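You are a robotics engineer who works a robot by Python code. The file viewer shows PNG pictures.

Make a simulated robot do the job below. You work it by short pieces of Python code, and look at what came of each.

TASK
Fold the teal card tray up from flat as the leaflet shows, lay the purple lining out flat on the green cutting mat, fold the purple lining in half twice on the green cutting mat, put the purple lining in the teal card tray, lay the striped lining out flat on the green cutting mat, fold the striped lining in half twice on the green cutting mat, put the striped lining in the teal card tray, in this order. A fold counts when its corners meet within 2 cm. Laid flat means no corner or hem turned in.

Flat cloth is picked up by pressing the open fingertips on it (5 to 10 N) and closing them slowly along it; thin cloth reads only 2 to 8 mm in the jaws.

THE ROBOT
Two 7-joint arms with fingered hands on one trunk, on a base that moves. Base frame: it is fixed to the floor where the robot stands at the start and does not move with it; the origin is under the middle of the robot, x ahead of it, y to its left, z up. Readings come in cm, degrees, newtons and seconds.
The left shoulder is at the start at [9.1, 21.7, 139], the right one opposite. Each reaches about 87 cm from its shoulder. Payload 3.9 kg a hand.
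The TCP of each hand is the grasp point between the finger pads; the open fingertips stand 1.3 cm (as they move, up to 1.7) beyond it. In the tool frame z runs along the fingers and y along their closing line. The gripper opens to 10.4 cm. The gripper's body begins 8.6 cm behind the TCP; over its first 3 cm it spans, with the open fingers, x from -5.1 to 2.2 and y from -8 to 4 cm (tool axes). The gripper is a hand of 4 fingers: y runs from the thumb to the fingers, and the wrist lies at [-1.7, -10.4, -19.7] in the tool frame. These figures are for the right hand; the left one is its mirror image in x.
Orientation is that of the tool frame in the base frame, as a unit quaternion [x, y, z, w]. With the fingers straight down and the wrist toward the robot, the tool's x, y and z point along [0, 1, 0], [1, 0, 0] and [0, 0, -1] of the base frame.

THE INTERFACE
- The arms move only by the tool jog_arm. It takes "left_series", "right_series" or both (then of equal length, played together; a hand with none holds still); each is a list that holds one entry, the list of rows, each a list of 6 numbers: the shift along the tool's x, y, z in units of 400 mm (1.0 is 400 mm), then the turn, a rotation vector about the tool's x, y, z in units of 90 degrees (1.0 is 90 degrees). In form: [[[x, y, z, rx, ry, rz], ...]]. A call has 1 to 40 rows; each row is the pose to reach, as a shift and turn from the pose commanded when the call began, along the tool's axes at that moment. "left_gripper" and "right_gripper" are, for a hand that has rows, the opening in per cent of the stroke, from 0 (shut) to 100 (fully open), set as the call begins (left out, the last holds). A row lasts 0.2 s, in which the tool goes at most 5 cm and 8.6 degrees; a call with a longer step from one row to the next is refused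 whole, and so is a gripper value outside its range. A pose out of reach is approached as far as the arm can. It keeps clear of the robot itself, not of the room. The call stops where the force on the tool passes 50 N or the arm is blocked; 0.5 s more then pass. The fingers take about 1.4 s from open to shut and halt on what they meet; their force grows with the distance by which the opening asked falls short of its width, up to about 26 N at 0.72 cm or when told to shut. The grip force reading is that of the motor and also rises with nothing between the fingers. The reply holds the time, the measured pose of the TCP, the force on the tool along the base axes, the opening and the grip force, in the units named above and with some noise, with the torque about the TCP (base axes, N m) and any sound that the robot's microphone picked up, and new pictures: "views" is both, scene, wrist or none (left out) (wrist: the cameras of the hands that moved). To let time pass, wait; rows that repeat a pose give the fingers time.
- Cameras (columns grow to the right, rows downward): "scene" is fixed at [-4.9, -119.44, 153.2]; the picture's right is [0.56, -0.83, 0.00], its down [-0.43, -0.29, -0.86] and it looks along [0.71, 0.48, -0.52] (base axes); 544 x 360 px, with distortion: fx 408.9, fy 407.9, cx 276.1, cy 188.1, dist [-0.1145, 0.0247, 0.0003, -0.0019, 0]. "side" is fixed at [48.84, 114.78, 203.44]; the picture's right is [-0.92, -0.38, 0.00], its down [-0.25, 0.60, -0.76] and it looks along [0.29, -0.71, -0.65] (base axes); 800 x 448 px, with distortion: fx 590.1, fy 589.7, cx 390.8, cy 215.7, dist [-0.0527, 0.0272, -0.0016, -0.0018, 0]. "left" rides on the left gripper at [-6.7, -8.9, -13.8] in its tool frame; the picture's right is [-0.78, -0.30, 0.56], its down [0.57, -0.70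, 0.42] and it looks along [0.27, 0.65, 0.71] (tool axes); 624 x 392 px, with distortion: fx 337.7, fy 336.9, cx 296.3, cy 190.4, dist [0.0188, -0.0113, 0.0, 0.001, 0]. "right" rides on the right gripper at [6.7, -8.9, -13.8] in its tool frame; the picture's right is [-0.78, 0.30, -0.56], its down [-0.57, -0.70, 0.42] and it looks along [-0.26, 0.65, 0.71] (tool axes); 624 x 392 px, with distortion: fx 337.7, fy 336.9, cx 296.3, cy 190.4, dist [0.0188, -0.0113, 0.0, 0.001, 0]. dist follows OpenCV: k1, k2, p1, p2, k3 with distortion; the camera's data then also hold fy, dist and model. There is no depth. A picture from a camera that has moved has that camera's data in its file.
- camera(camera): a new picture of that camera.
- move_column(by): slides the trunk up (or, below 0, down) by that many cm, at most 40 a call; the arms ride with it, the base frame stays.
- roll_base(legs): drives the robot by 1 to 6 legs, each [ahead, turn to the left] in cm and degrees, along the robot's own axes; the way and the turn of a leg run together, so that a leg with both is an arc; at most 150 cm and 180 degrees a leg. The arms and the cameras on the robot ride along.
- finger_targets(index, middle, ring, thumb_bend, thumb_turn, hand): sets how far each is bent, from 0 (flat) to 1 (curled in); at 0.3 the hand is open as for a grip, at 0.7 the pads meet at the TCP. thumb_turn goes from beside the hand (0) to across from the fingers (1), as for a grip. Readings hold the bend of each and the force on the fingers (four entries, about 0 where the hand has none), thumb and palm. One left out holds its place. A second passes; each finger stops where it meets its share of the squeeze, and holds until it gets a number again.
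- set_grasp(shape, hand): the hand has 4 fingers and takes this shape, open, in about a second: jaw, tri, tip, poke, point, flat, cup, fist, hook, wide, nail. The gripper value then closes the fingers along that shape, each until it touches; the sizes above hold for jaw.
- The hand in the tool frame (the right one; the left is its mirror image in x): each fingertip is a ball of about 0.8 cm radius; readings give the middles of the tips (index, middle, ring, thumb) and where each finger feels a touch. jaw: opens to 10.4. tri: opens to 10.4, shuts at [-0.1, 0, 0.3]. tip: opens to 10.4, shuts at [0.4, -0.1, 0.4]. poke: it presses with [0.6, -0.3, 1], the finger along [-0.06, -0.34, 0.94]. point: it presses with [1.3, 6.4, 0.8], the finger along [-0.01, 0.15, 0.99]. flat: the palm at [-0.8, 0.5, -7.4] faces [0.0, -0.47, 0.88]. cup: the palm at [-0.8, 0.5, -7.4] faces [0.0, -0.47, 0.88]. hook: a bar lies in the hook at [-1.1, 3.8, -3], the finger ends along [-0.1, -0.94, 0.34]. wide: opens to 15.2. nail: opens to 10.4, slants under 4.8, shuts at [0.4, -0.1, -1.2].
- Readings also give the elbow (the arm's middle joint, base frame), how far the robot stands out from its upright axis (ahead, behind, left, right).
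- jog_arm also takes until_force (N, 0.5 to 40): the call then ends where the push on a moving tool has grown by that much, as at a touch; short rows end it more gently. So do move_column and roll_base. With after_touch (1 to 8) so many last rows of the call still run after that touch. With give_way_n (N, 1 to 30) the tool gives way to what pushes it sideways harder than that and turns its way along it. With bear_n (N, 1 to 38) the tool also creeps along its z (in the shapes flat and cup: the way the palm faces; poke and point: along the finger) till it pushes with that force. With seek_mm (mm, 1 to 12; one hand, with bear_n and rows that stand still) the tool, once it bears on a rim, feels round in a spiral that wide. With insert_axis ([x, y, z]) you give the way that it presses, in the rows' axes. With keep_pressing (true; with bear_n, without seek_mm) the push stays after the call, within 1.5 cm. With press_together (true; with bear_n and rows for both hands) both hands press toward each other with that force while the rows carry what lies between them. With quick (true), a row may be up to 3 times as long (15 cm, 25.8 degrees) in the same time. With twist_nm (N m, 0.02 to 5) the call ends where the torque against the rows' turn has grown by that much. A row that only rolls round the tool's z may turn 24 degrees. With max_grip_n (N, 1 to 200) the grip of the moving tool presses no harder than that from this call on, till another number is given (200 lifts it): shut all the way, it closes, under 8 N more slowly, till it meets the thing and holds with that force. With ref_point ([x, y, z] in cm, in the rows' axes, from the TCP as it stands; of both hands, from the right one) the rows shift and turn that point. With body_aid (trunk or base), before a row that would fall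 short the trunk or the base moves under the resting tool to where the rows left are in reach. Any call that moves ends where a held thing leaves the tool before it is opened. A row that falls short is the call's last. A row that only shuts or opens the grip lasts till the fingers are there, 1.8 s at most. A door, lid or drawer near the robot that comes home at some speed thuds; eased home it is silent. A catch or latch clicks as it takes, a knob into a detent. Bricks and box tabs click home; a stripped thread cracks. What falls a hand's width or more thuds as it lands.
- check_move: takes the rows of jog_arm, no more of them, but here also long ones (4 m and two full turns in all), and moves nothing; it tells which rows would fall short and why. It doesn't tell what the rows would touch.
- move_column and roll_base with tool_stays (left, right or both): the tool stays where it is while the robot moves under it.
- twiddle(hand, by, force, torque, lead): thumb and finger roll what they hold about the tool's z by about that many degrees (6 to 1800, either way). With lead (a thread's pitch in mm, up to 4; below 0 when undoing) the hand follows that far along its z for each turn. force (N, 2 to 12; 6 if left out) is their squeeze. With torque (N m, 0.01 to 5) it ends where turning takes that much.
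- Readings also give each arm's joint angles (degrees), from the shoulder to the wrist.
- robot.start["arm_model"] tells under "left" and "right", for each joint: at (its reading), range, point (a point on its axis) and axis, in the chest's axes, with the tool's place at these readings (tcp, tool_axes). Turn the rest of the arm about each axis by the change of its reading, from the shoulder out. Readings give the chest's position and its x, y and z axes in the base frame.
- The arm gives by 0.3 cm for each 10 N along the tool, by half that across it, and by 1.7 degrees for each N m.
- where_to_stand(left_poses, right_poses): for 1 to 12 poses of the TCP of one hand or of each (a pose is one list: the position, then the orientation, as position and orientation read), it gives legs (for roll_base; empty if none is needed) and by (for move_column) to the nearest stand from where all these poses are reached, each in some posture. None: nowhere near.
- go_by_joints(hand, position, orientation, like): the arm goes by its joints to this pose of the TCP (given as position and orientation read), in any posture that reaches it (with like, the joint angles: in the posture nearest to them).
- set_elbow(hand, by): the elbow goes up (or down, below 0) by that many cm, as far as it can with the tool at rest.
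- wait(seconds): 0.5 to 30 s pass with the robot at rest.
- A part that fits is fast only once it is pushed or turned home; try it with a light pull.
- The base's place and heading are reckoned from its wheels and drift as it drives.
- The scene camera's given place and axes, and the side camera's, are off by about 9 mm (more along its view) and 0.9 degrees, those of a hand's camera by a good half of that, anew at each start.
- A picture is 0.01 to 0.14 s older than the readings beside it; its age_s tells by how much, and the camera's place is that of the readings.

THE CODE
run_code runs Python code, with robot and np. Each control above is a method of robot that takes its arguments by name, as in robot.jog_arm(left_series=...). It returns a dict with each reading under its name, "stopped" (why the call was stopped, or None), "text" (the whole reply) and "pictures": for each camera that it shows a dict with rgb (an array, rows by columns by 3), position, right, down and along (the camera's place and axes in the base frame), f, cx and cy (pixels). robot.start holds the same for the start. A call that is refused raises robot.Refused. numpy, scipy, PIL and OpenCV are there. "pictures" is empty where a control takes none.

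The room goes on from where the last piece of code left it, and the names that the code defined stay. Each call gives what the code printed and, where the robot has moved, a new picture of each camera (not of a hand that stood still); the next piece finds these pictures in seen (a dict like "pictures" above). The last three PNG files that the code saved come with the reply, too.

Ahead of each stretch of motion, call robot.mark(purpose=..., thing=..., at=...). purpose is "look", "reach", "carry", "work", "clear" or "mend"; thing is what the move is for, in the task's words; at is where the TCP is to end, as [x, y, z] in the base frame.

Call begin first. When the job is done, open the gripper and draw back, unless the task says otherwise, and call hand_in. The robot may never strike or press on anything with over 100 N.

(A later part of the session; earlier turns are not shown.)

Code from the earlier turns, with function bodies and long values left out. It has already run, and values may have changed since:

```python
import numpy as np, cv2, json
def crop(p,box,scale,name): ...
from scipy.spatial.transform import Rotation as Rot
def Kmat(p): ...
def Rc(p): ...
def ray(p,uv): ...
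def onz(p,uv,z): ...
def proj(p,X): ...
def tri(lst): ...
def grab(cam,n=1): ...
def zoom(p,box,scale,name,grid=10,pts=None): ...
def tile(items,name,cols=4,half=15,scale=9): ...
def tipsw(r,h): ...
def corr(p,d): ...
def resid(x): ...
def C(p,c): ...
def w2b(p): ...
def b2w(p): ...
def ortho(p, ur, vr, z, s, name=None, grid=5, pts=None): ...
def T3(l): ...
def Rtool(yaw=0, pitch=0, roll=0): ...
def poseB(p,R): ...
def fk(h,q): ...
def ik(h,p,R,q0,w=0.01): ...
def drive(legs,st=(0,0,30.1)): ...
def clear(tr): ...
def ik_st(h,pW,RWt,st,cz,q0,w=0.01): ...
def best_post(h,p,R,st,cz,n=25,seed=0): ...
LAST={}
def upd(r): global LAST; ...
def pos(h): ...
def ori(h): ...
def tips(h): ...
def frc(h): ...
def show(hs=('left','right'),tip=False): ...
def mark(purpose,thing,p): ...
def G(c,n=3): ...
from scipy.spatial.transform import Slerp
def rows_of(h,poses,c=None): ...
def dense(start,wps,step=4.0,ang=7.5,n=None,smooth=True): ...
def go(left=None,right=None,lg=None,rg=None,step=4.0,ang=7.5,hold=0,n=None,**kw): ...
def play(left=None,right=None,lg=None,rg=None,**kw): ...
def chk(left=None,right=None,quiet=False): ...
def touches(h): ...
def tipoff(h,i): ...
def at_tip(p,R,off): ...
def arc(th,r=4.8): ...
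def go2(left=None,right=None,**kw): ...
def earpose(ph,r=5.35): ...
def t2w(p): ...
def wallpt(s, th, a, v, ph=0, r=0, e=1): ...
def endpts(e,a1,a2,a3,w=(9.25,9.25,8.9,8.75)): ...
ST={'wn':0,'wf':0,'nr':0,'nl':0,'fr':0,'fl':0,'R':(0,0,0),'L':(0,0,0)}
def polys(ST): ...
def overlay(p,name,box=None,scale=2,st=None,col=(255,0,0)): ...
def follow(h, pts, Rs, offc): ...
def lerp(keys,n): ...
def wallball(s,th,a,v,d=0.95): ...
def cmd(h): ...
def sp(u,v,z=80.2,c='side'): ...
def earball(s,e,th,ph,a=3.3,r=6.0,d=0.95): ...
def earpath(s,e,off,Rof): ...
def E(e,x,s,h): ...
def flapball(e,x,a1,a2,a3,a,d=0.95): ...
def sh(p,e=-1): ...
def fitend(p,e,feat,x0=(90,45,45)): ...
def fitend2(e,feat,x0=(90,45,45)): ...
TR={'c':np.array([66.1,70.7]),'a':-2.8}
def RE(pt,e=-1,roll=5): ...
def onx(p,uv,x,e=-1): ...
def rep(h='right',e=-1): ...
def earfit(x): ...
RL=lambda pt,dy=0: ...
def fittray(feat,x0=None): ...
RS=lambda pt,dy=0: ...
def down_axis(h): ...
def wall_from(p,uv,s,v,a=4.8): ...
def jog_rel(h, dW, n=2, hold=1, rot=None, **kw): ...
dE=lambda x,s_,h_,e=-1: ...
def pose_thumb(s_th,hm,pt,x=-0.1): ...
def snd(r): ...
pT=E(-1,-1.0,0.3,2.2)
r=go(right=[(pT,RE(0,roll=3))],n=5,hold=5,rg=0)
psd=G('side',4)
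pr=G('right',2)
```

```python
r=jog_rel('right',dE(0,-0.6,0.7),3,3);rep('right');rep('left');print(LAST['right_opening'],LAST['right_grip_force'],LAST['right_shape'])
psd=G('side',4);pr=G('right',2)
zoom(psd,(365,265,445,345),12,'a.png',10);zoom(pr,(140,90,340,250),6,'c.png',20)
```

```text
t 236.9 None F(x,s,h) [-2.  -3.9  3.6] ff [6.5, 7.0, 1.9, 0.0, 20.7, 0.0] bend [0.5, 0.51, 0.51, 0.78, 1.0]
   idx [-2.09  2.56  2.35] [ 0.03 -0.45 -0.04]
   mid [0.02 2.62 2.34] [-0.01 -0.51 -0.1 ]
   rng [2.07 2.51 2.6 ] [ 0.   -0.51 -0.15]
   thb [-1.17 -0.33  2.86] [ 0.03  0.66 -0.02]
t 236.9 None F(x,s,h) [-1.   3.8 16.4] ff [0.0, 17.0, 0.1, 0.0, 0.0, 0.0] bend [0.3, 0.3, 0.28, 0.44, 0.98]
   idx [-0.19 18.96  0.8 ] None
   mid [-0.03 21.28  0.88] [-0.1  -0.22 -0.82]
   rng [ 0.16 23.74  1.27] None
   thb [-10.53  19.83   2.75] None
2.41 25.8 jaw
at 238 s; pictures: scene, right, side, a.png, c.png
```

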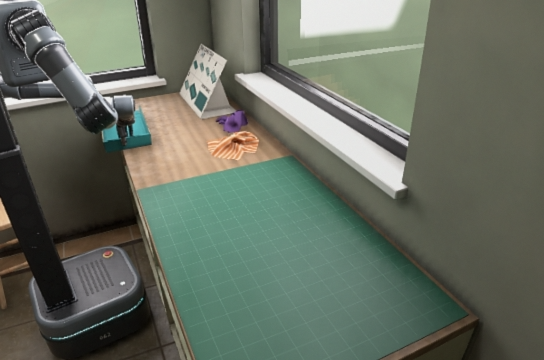

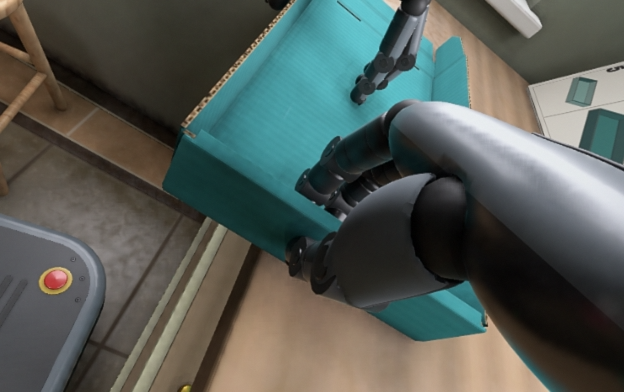

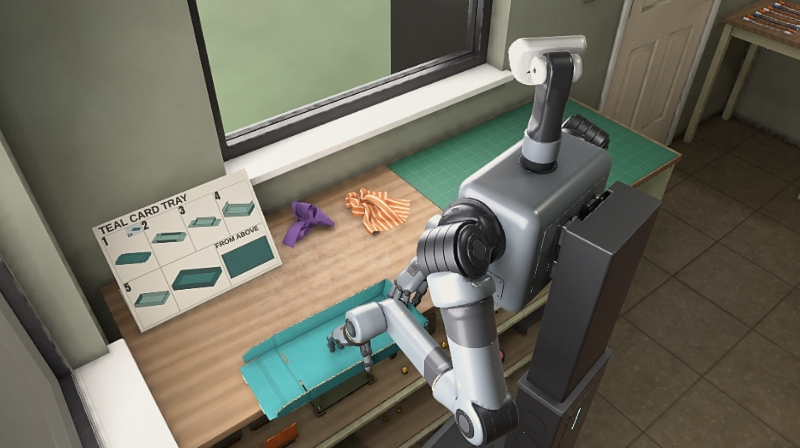

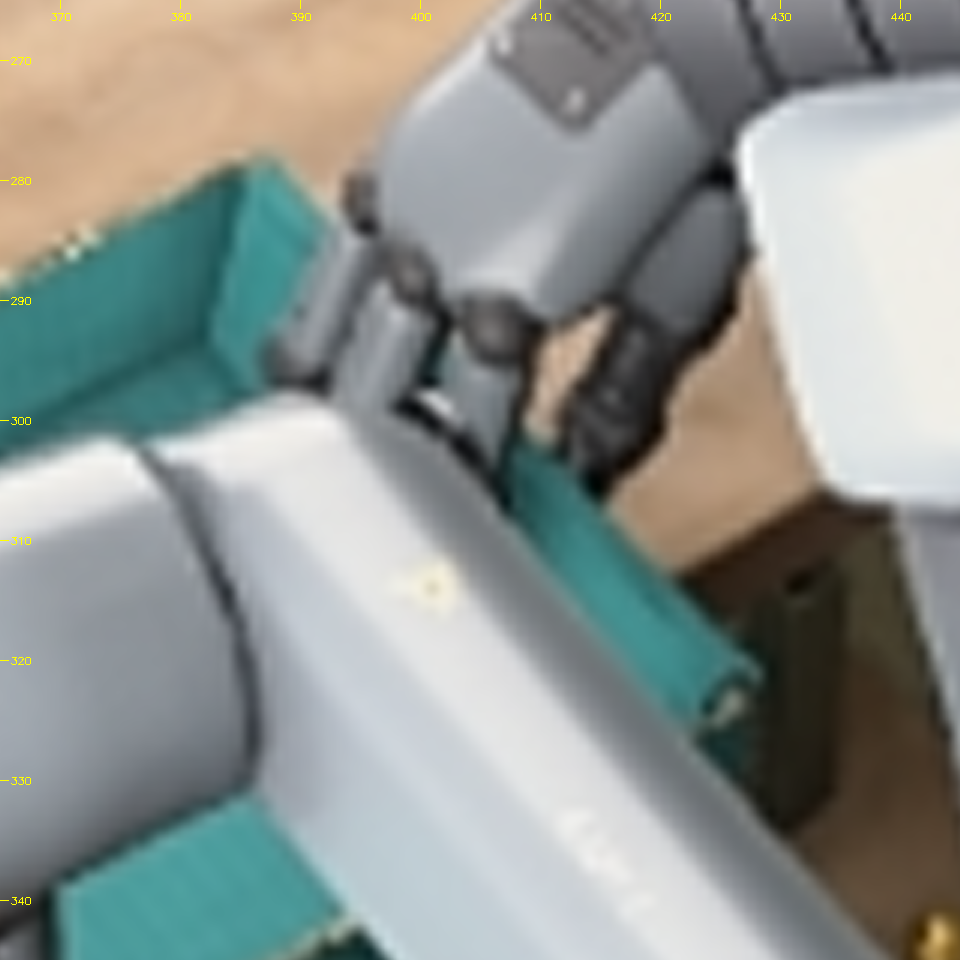

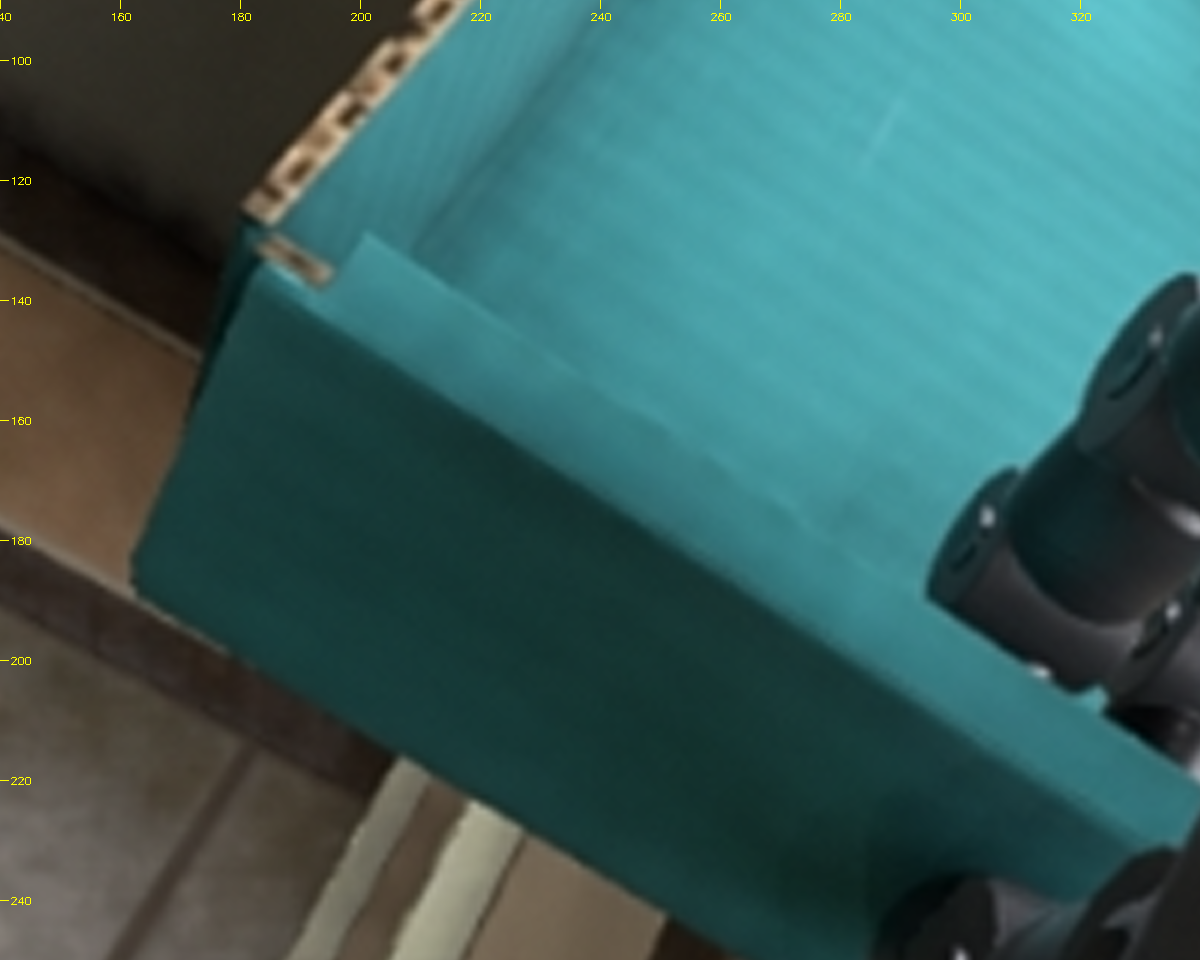

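```python
r=jog_rel('right',dE(0,-0.4,0.3),2,3);rep('right');rep('left');print(LAST['right_opening'],LAST['right_grip_force'],LAST['right_shape'])
psd=G('side',4);pr=G('right',2)
zoom(psd,(365,265,445,345),12,'a.png',10);zoom(pr,(140,90,340,250),6,'c.png',20)
```

```text
t 239.0 None F(x,s,h) [-1.6 -2.  -1.4] ff [9.4, 9.3, 3.0, 0.0, 24.4, 0.1] bend [0.53, 0.53, 0.53, 0.7, 1.0]
   idx [-1.97  1.55  2.52] [-0.02 -0.48 -0.04]
   mid [0.11 1.55 2.45] [-0.03 -0.43 -0.05]
   rng [2.24 1.65 2.67] [-0.08 -0.51 -0.03]
   thb [-1.07 -0.37  2.83] [-0.09  0.55  0.04]
t 239.0 None F(x,s,h) [-0.5  3.2 17.2] ff [0.0, 17.4, 0.1, 0.0, 0.0, 0.1] bend [0.3, 0.3, 0.28, 0.44, 0.98]
   idx [-0.14 18.94  0.8 ] None
   mid [ 0.03 21.26  0.89] [-0.01 -0.22 -0.88]
   rng [ 0.21 23.72  1.28] None
   thb [-10.48  19.83   2.73] None
1.43 25.7 jaw
at 239 s; pictures: scene, right, side, a.png, c.png
```

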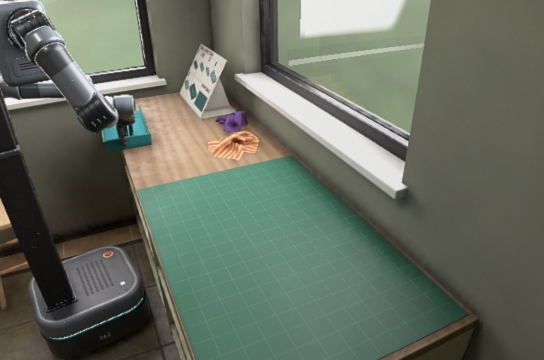

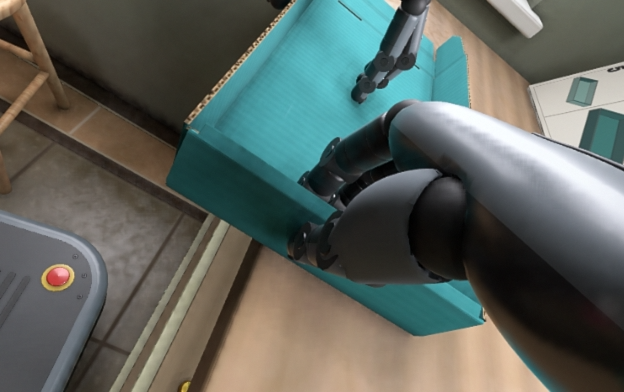

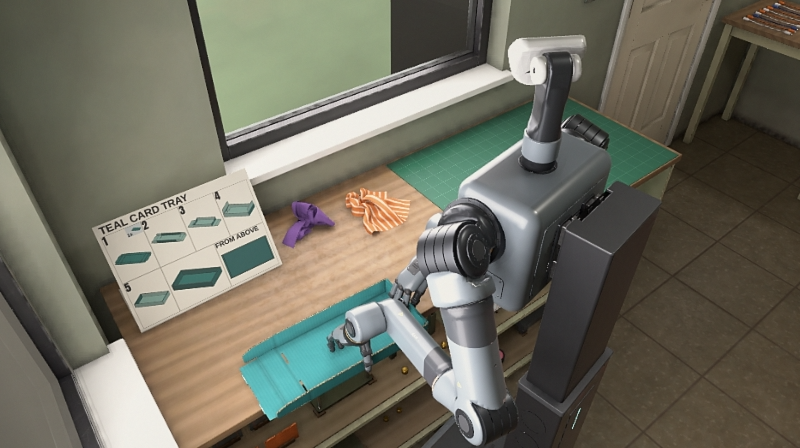

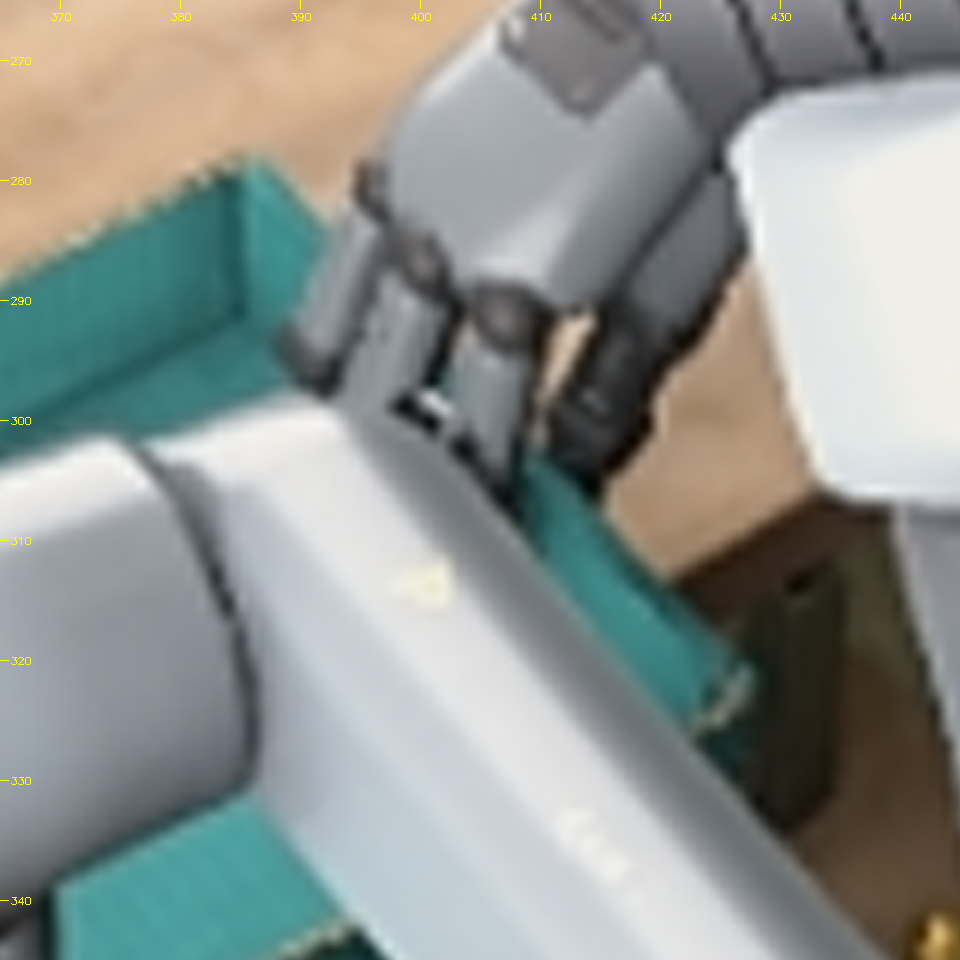

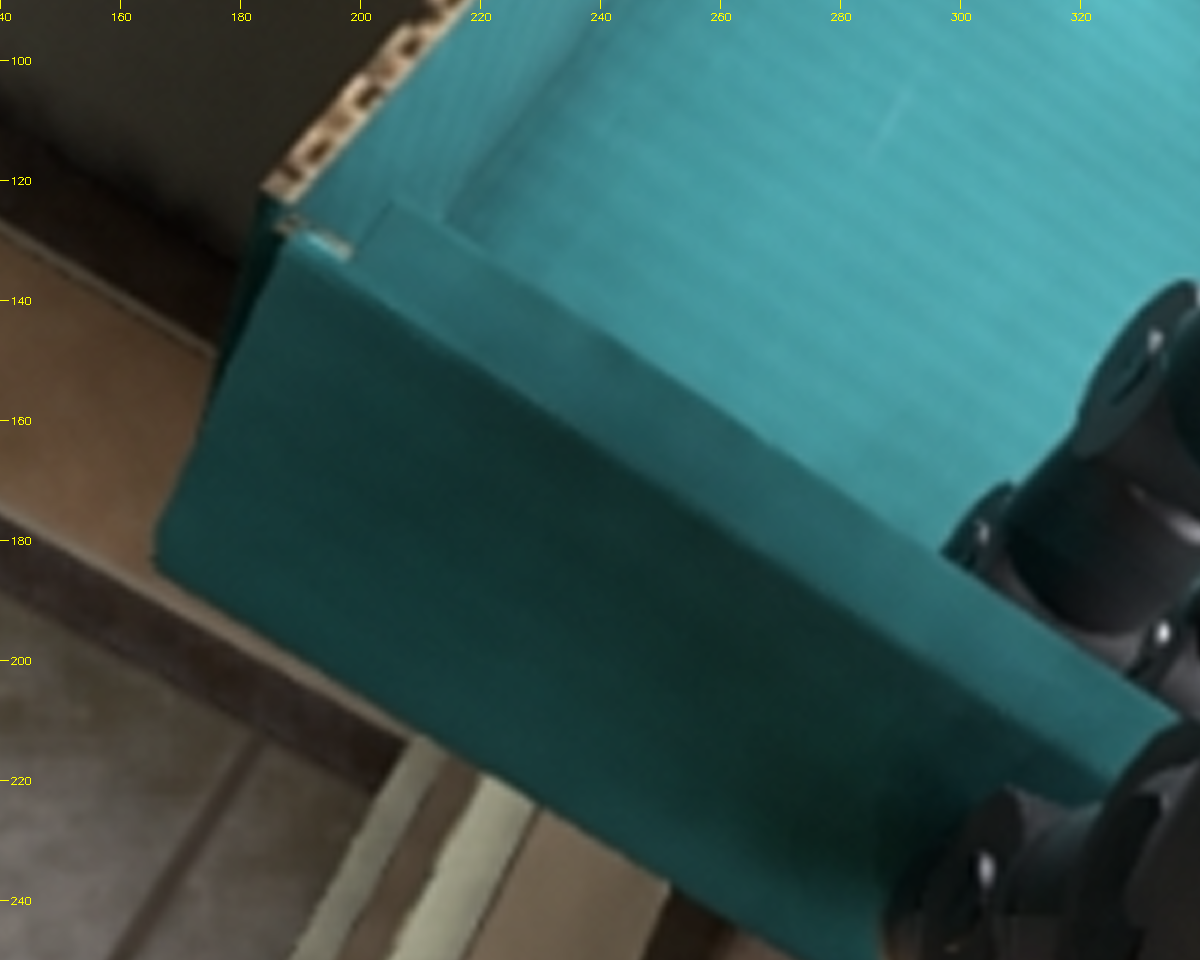

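```python
r=jog_rel('right',dE(0,-0.1,-1.3),4,2,until_force=32);rep('right');rep('left');print(LAST['right_opening'],LAST['right_grip_force'],LAST['right_shape'])
psd=G('side',4);pr=G('right',2)
zoom(psd,(365,265,445,345),12,'a.png',10);zoom(pr,(140,90,340,250),6,'c.png',20)
```

```text
t 240.4 None F(x,s,h) [-2.2 -8.1 20.1] ff [9.2, 8.4, 2.7, 0.0, 29.1, 0.0] bend [0.54, 0.54, 0.54, 0.7, 1.0]
   idx [-1.97  1.66  2.41] [ 0.07 -0.43 -0.08]
   mid [0.11 1.67 2.35] [-0.16 -0.46 -0.07]
   rng [2.09 1.68 2.57] [ 0.07 -0.46  0.01]
   thb [-1.12 -0.3   2.71] [0.09 0.49 0.04]
t 240.4 None F(x,s,h) [-0.2  4.  15.5] ff [0.0, 16.6, 0.0, 0.1, 0.0, 0.0] bend [0.3, 0.29, 0.28, 0.44, 0.98]
   idx [-0.28 18.88  0.88] None
   mid [-0.08 21.24  1.02] [ 0.06 -0.22 -0.85]
   rng [ 0.08 23.66  1.38] None
   thb [-10.62  19.77   2.82] None
1.42 25.6 jaw
at 240 s; pictures: scene, side, a.png, c.png
```

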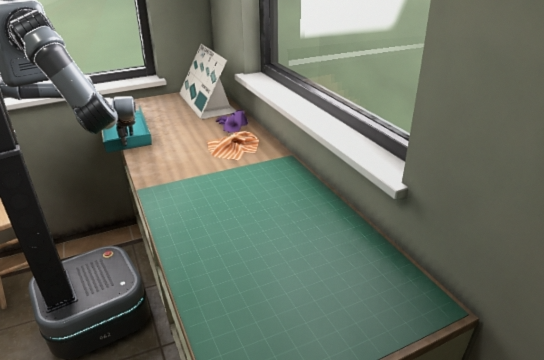

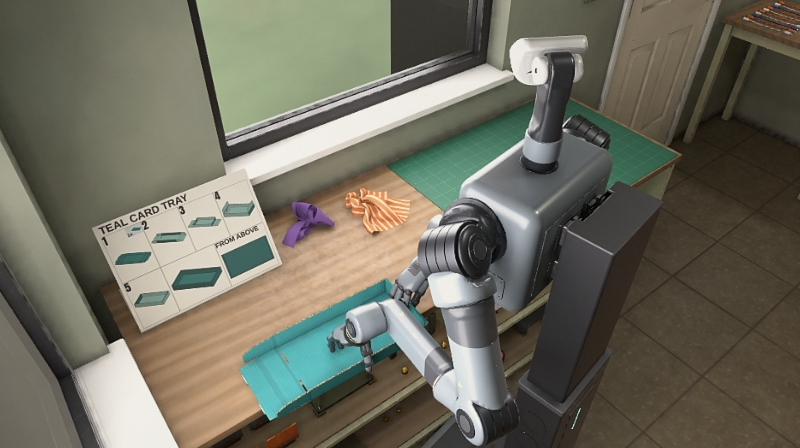

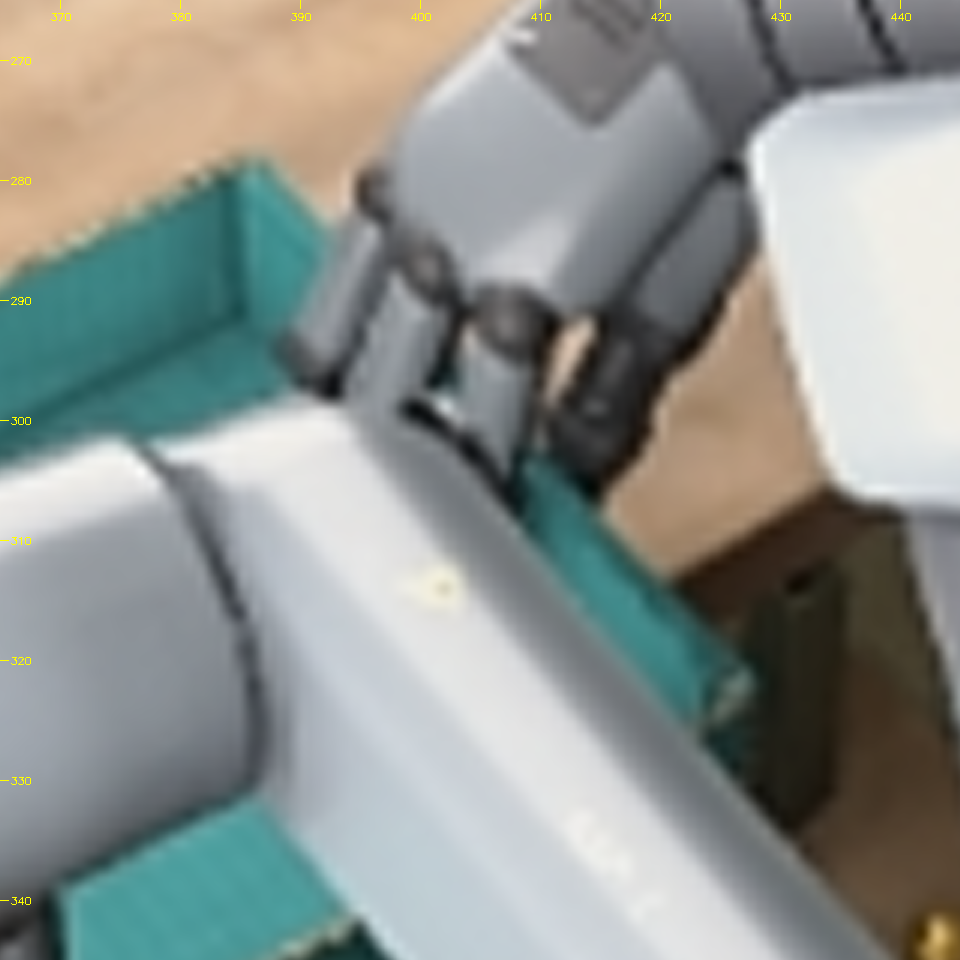

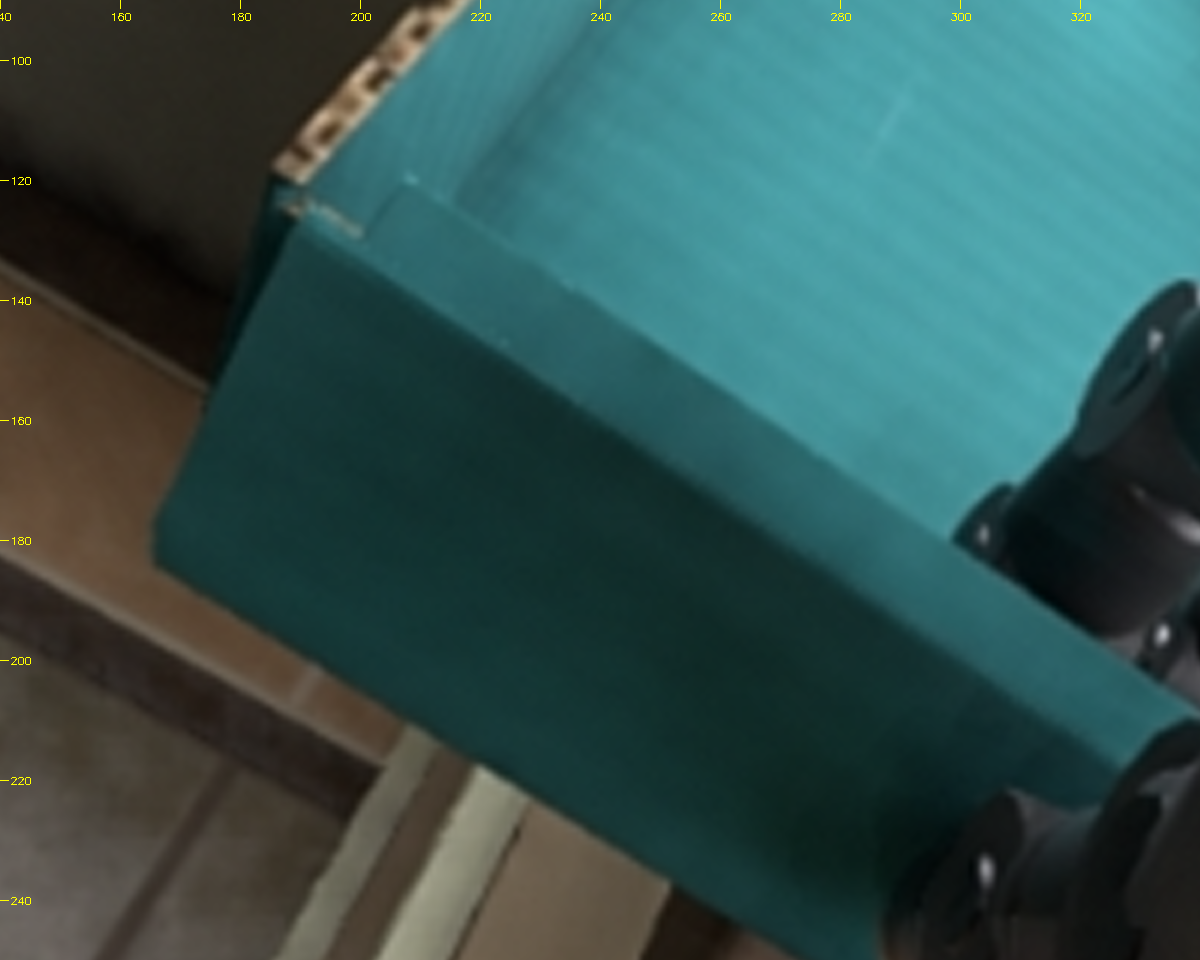

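```python
tc=np.array(LAST['right_touch'],dtype=object);c=(np.array(LAST['right_touch'][1])+np.array(LAST['right_touch'][3]))/2;print(c)
rot=(RE(-20,roll=3)*RE(0,roll=3).inv()).as_rotvec(degrees=True)
r=jog_rel('right',dE(0,-0.25,-0.1),6,2,rot=rot,ref_point=c.tolist(),max_grip_n=16);rep('right');rep('left');print(LAST['right_opening'],LAST['right_grip_force'],LAST['right_shape'])
psd=G('side',4);pr=G('right',2)
zoom(psd,(365,265,445,345),12,'a.png',10);zoom(pr,(140,90,340,250),6,'c.png',20)
```

```text
[-0.495  1.9    0.17 ]
  > heard: click, click
t 242.1 None F(x,s,h) [-0.8  2.3 13.7] ff [4.9, 9.1, 2.8, 0.0, 15.0, 0.1] bend [0.54, 0.55, 0.55, 0.7, 1.0]
   idx [-1.88  1.74  1.66] [ 0.01 -0.56 -0.09]
   mid [0.11 1.76 1.67] [ 0.06 -0.44  0.  ]
   rng [2.21 1.75 1.86] [ 0.03 -0.46  0.14]
   thb [-0.98 -0.35  2.67] [-0.01  0.67 -0.04]
t 242.1 None F(x,s,h) [ 0.1  1.6 17.6] ff [0.2, 16.8, 0.0, 0.1, 0.0, 0.1] bend [0.3, 0.3, 0.28, 0.44, 0.98]
   idx [-0.24 18.88  0.9 ] None
   mid [-0.14 21.29  1.05] [ 0.15 -0.3  -0.86]
   rng [ 0.13 23.66  1.38] None
   thb [-10.58  19.79   2.81] None
1.43 16.0 jaw
at 242 s; pictures: scene, right, side, a.png, c.png
```

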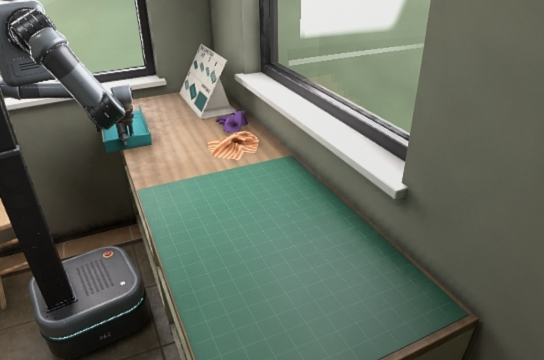

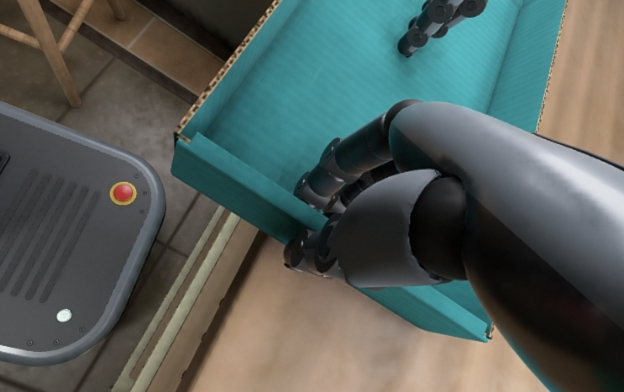

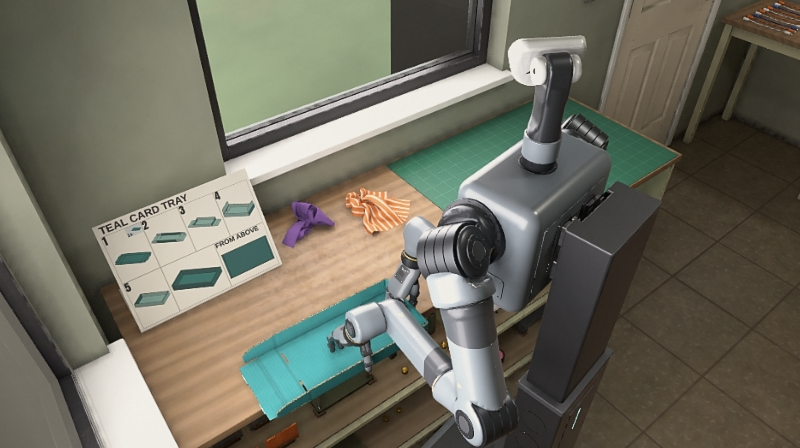

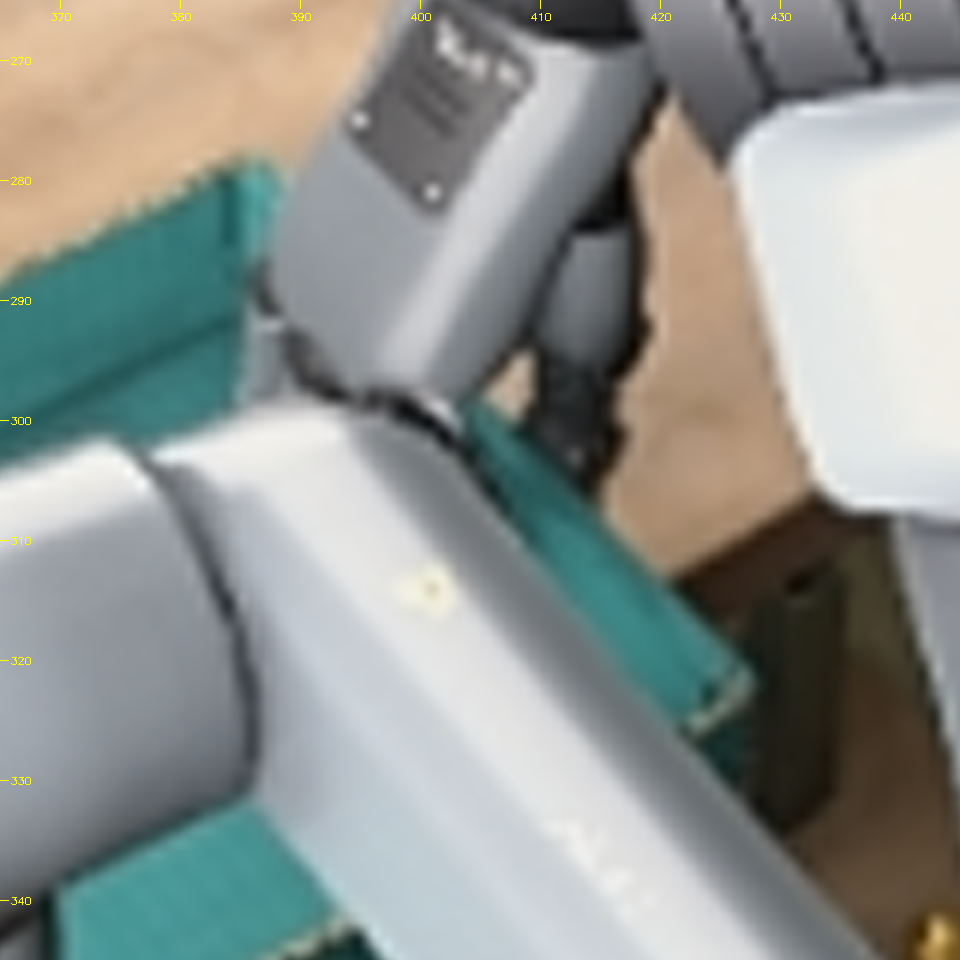

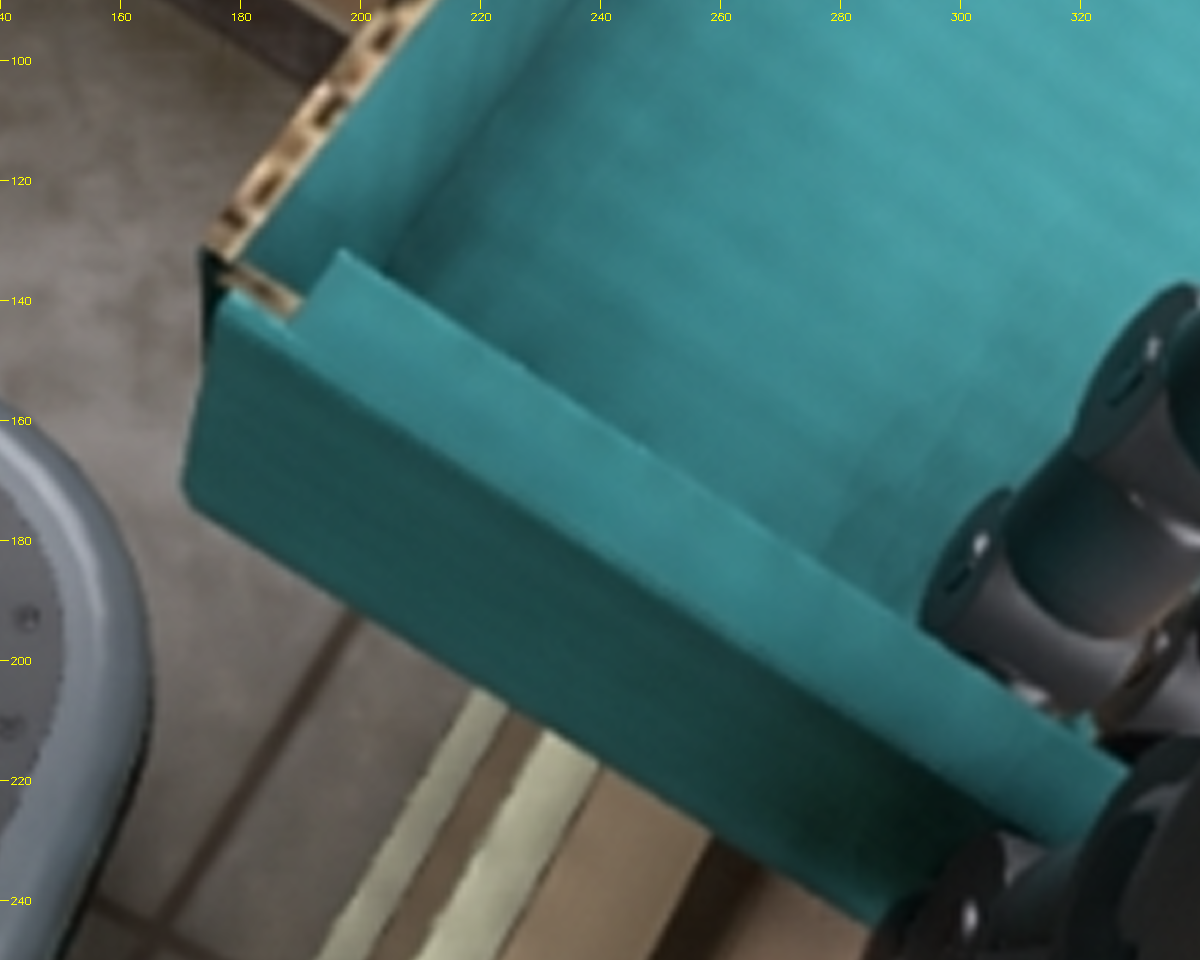

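```python
TR['c']=np.array([66.1,75.95]);TR['a']=-2.3
rep('right')
RH=Rtool(-90,33,0)          # left hand, thumb as pusher
oT=np.array([0,-3.15,0.3])
pl0_=pos('left');pr0,Rr0=cmd('right')
newc=np.array([66.1,58.5])
# where the right TCP ends when the tray has centre newc and angle 0
pr_free=pos('right')+[0,0,0.0]
loc=Rot.from_euler('z',-TR['a'],degrees=True).apply(pr_free-[*TR['c'],80.15])
pr1=loc+[*newc,80.15];Rr1=Rot.from_euler('z',-TR['a'],degrees=True)*ori('right')
Lw=[(pl0_+[-2.2,0,3.6],RS(-12)),(pl0_+[-3,0,7.0],RS(-4,-10)),at_tip([55.0,81.6,88.0],RH,oT)]
Rw=[(pr_free+[0,0,-0.1],ori('right')),(pr1+[0,0,-0.1],Rr1)]
Lp=dense(cmd('left'),Lw,3.5,7.5);n=len(Lp);print(n,pr_free,pr1)
ease=lambda t:3*t*t-2*t**3
sl=Slerp([0,1],Rot.concatenate([Rw[0][1],Rw[1][1]]))
Rp=[Rw[0]]*3+[(Rw[0][0]+(Rw[1][0]-Rw[0][0])*ease(t),sl(ease(t))) for t in np.linspace(0,1,n-2)[1:]]
print(len(Rp),chk(Lw,Rw,True))
for w in Lp: print(np.round(w[0]+w[1].apply(oT),1),np.round(w[0]+w[1].apply([1.1,3.15,.4]),1),np.round(w[0]+w[1].apply([1.7,-10.4,-19.7]),1))
```

```text
t 242.1 None F(x,s,h) [-0.8  2.3 13.7] ff [4.9, 9.1, 2.8, 0.0, 15.0, 0.1] bend [0.54, 0.55, 0.55, 0.7, 1.0]
   idx [-1.86  1.09  1.66] [ 0.02 -0.56 -0.09]
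   mid [0.14 1.11 1.67] [ 0.05 -0.44  0.  ]
   rng [2.24 1.1  1.86] [ 0.02 -0.46  0.14]
   thb [-0.95 -1.    2.67] [-0.01  0.67 -0.04]
15 [64.43015867 57.18353481 83.03      ] [65.18463579 39.68163944 83.03      ]
15 True
[55.4 78.3 85.2] [61.6 79.2 83.8] [ 52.5  80.1 106.2]
[54.5 78.5 87.3] [60.8 79.  86.2] [ 50.8  80.6 108.2]
[54.1 78.8 89. ] [60.5 78.7 88.4] [ 49.   81.6 109.5]
[54.  79.2 89.2] [60.3 78.3 88.9] [ 48.3  83.4 109.3]
[53.9 79.6 89.1] [60.1 78.  89. ] [ 48.1  85.3 108.8]
[53.9 80.  89. ] [59.9 77.7 89.2] [ 48.1  87.2 108.2]
[53.9 80.3 88.8] [59.6 77.4 89.5] [ 48.3  89.1 107.5]
[54.  80.6 88.7] [59.3 77.2 89.7] [ 48.7  90.8 106.7]
[54.1 80.9 88.6] [59.  76.9 89.9] [ 49.4  92.4 105.9]
[54.2 81.1 88.5] [58.6 76.7 90.2] [ 50.2  93.9 105.1]
[54.3 81.3 88.4] [58.1 76.5 90.4] [ 51.2  95.3 104.2]
[54.5 81.4 88.3] [57.7 76.4 90.6] [ 52.4  96.4 103.3]
[54.7 81.5 88.2] [57.2 76.3 90.9] [ 53.7  97.3 102.5]
[54.8 81.6 88.1] [56.6 76.3 91.1] [ 55.2  98.1 101.6]
[55.  81.6 88. ] [56.1 76.3 91.3] [ 56.7  98.6 100.8]
at 242 s; pictures: scene, side
```

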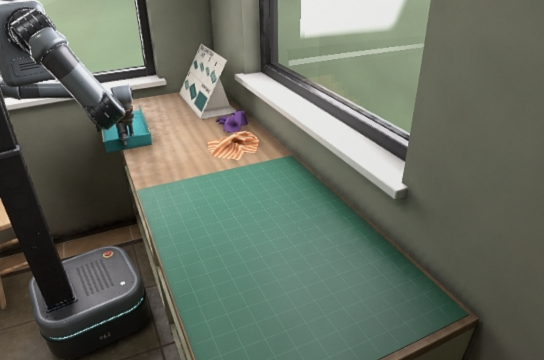

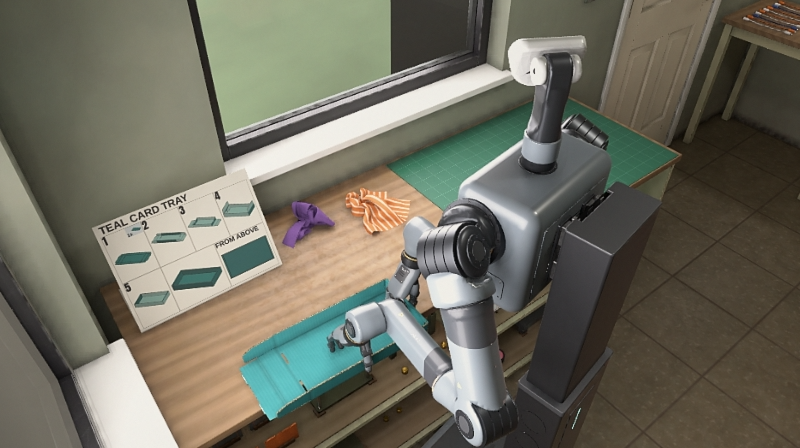

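```python
Lw=[(pl0_+[-3.0,0,3.4],RS(-12)),(pl0_+[-3.2,0,6.6],RS(-4,-10)),at_tip([55.0,81.6,88.0],RH,oT)]
Lp=dense(cmd('left'),Lw,4.6,7.5);n=len(Lp)
Rw=[(pr_free+[0,0,0.35],ori('right')),(pr1+[0,0,0.35],Rr1)]
Rp=[(pr_free+[0,0,0.1],ori('right'))]+[Rw[0]]*2+[(Rw[0][0]+(Rw[1][0]-Rw[0][0])*ease(t),sl(ease(t))) for t in np.linspace(0,1,n-2)[1:]]
mark('carry','teal card tray',pr1)
play(Lp,Rp,lg=31);TR['c']=newc.copy();TR['a']=0.
rep('right');rep('left',1);print(LAST['left_fingertips'],LAST['left_opening'])
psd=G('side',4);pl=G('left',2);pr=G('right',2)
ST.update(wn=87,wf=87,nr=90,fr=90,R=(90,90,90));overlay(psd,'a.png',(280,210,520,410),5);overlay(pl,'b.png',None,2)
```

```text
t 246.3 None F(x,s,h) [-0.6 -0.2  1.6] ff [5.2, 6.4, 0.9, 0.0, 12.8, 0.0] bend [0.53, 0.55, 0.56, 0.7, 1.0]
   idx [-1.89  0.95  1.97] [-0.09 -0.63  0.04]
   mid [0.16 0.73 2.08] [-0.02 -0.51 -0.02]
   rng [2.26 0.73 2.27] [-0.13 -0.57  0.06]
   thb [-0.97 -1.23  3.07] [0.1  0.59 0.01]
t 246.3 None F(x,s,h) [-0.2  0.4  0.7] ff [0.0, 0.0, 0.0, 0.0, 0.0, 0.0] bend [0.52, 0.52, 0.52, 0.52, 1.0]
   idx [-12.09  -0.38  11.02] None
   mid [-9.98 -0.29 11.08] None
   rng [-7.86 -0.56 11.4 ] None
   thb [-11.15  -5.77   7.69] None
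[[-1.02, 3.07, 0.41], [1.09, 3.19, 0.38], [3.2, 3.16, -0.06], [-0.03, -3.26, 0.24]] 4.76
at 246 s; pictures: scene, right, left, side, a.png, b.png
```

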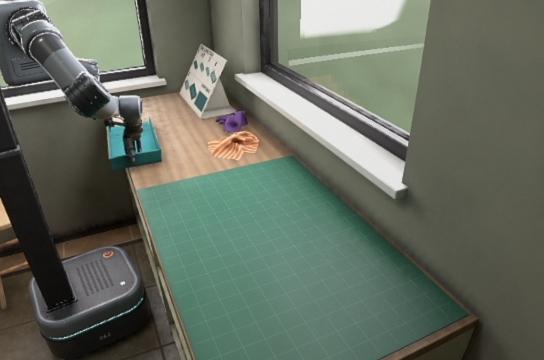

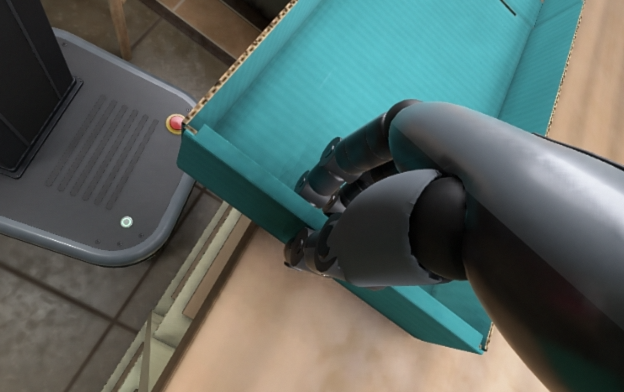

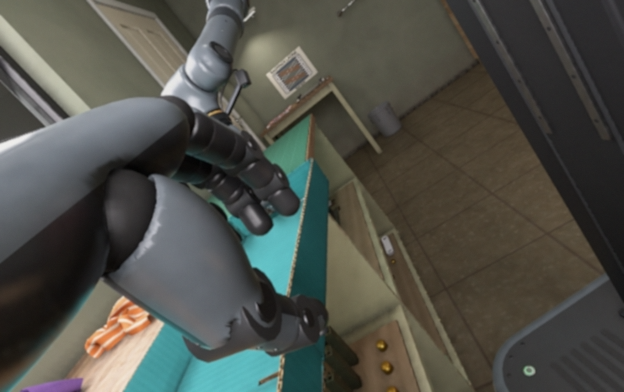

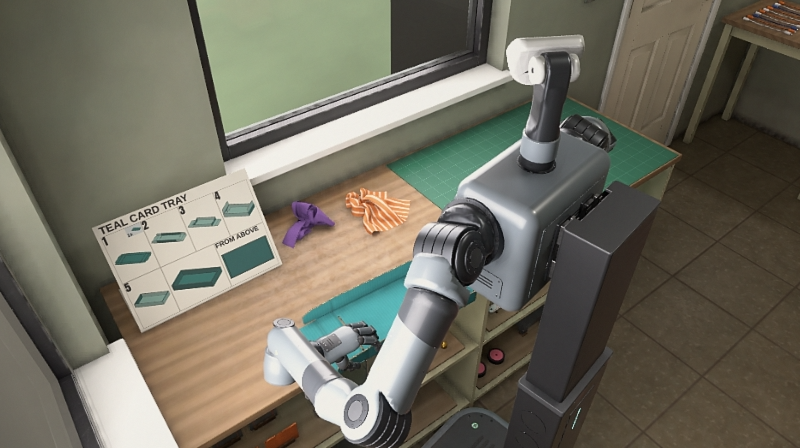

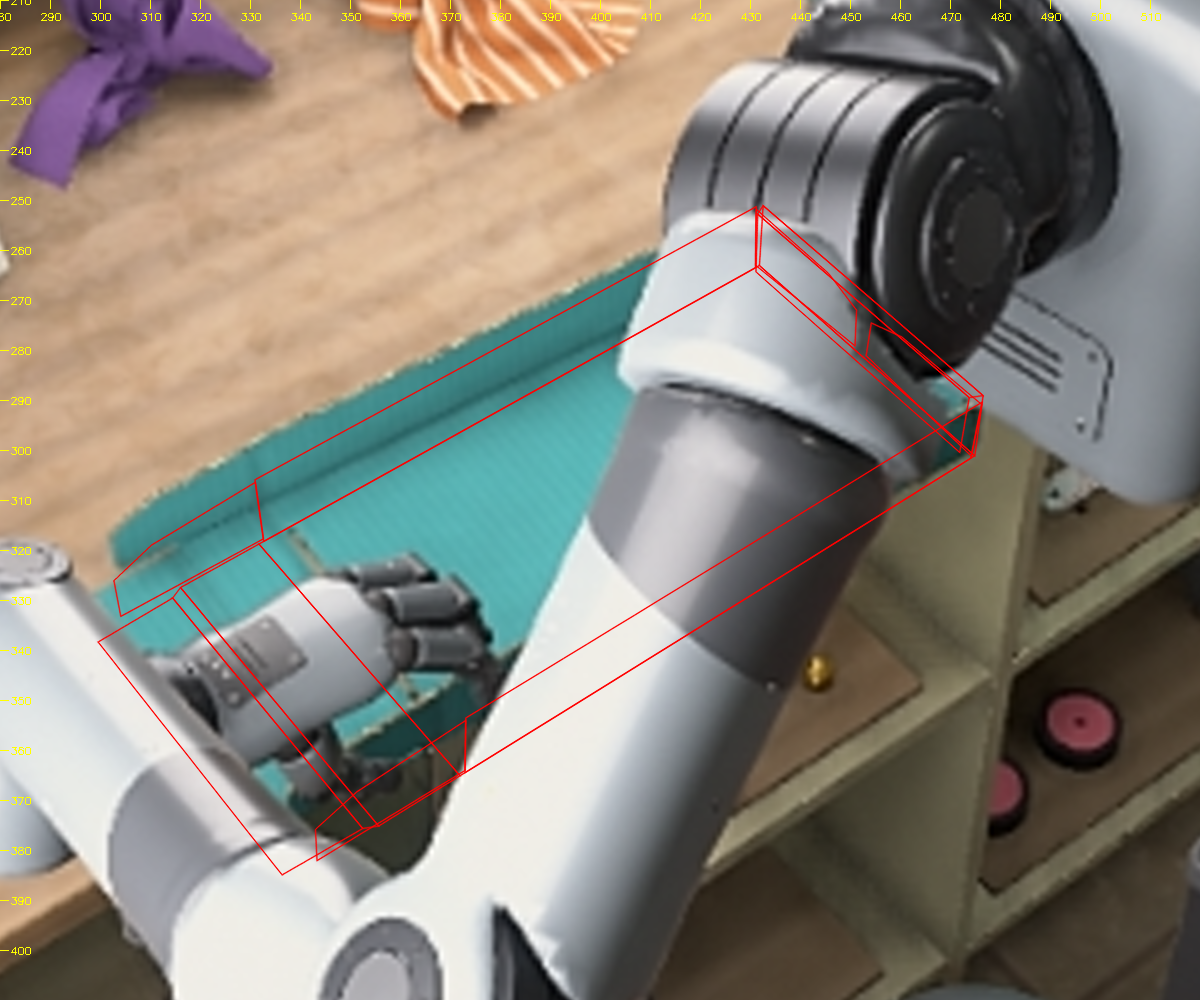

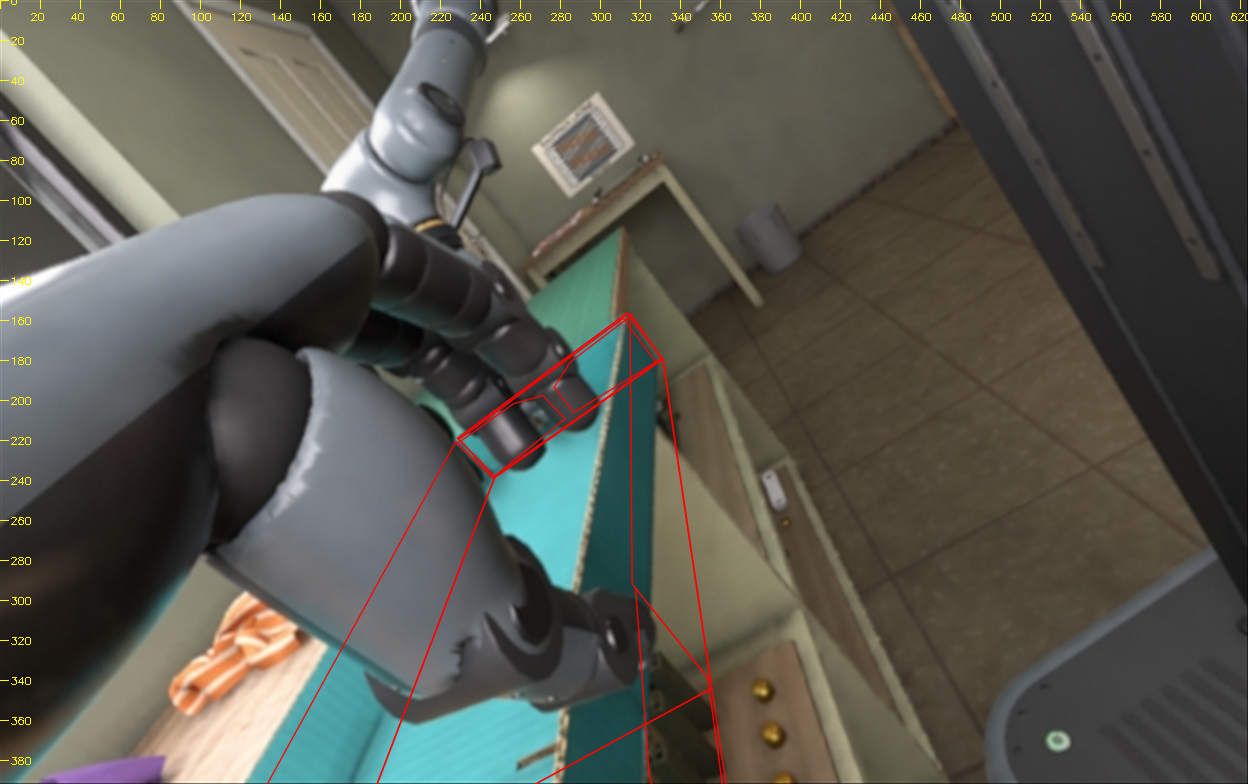

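```python
zoom(psd,(290,290,390,370),10,'a.png',10);zoom(pr,(400,0,624,392),3,'b.png',20);zoom(pr,(150,0,400,200),4,'c.png',20)
```

```text
at 246 s; pictures: a.png, b.png, c.png
```

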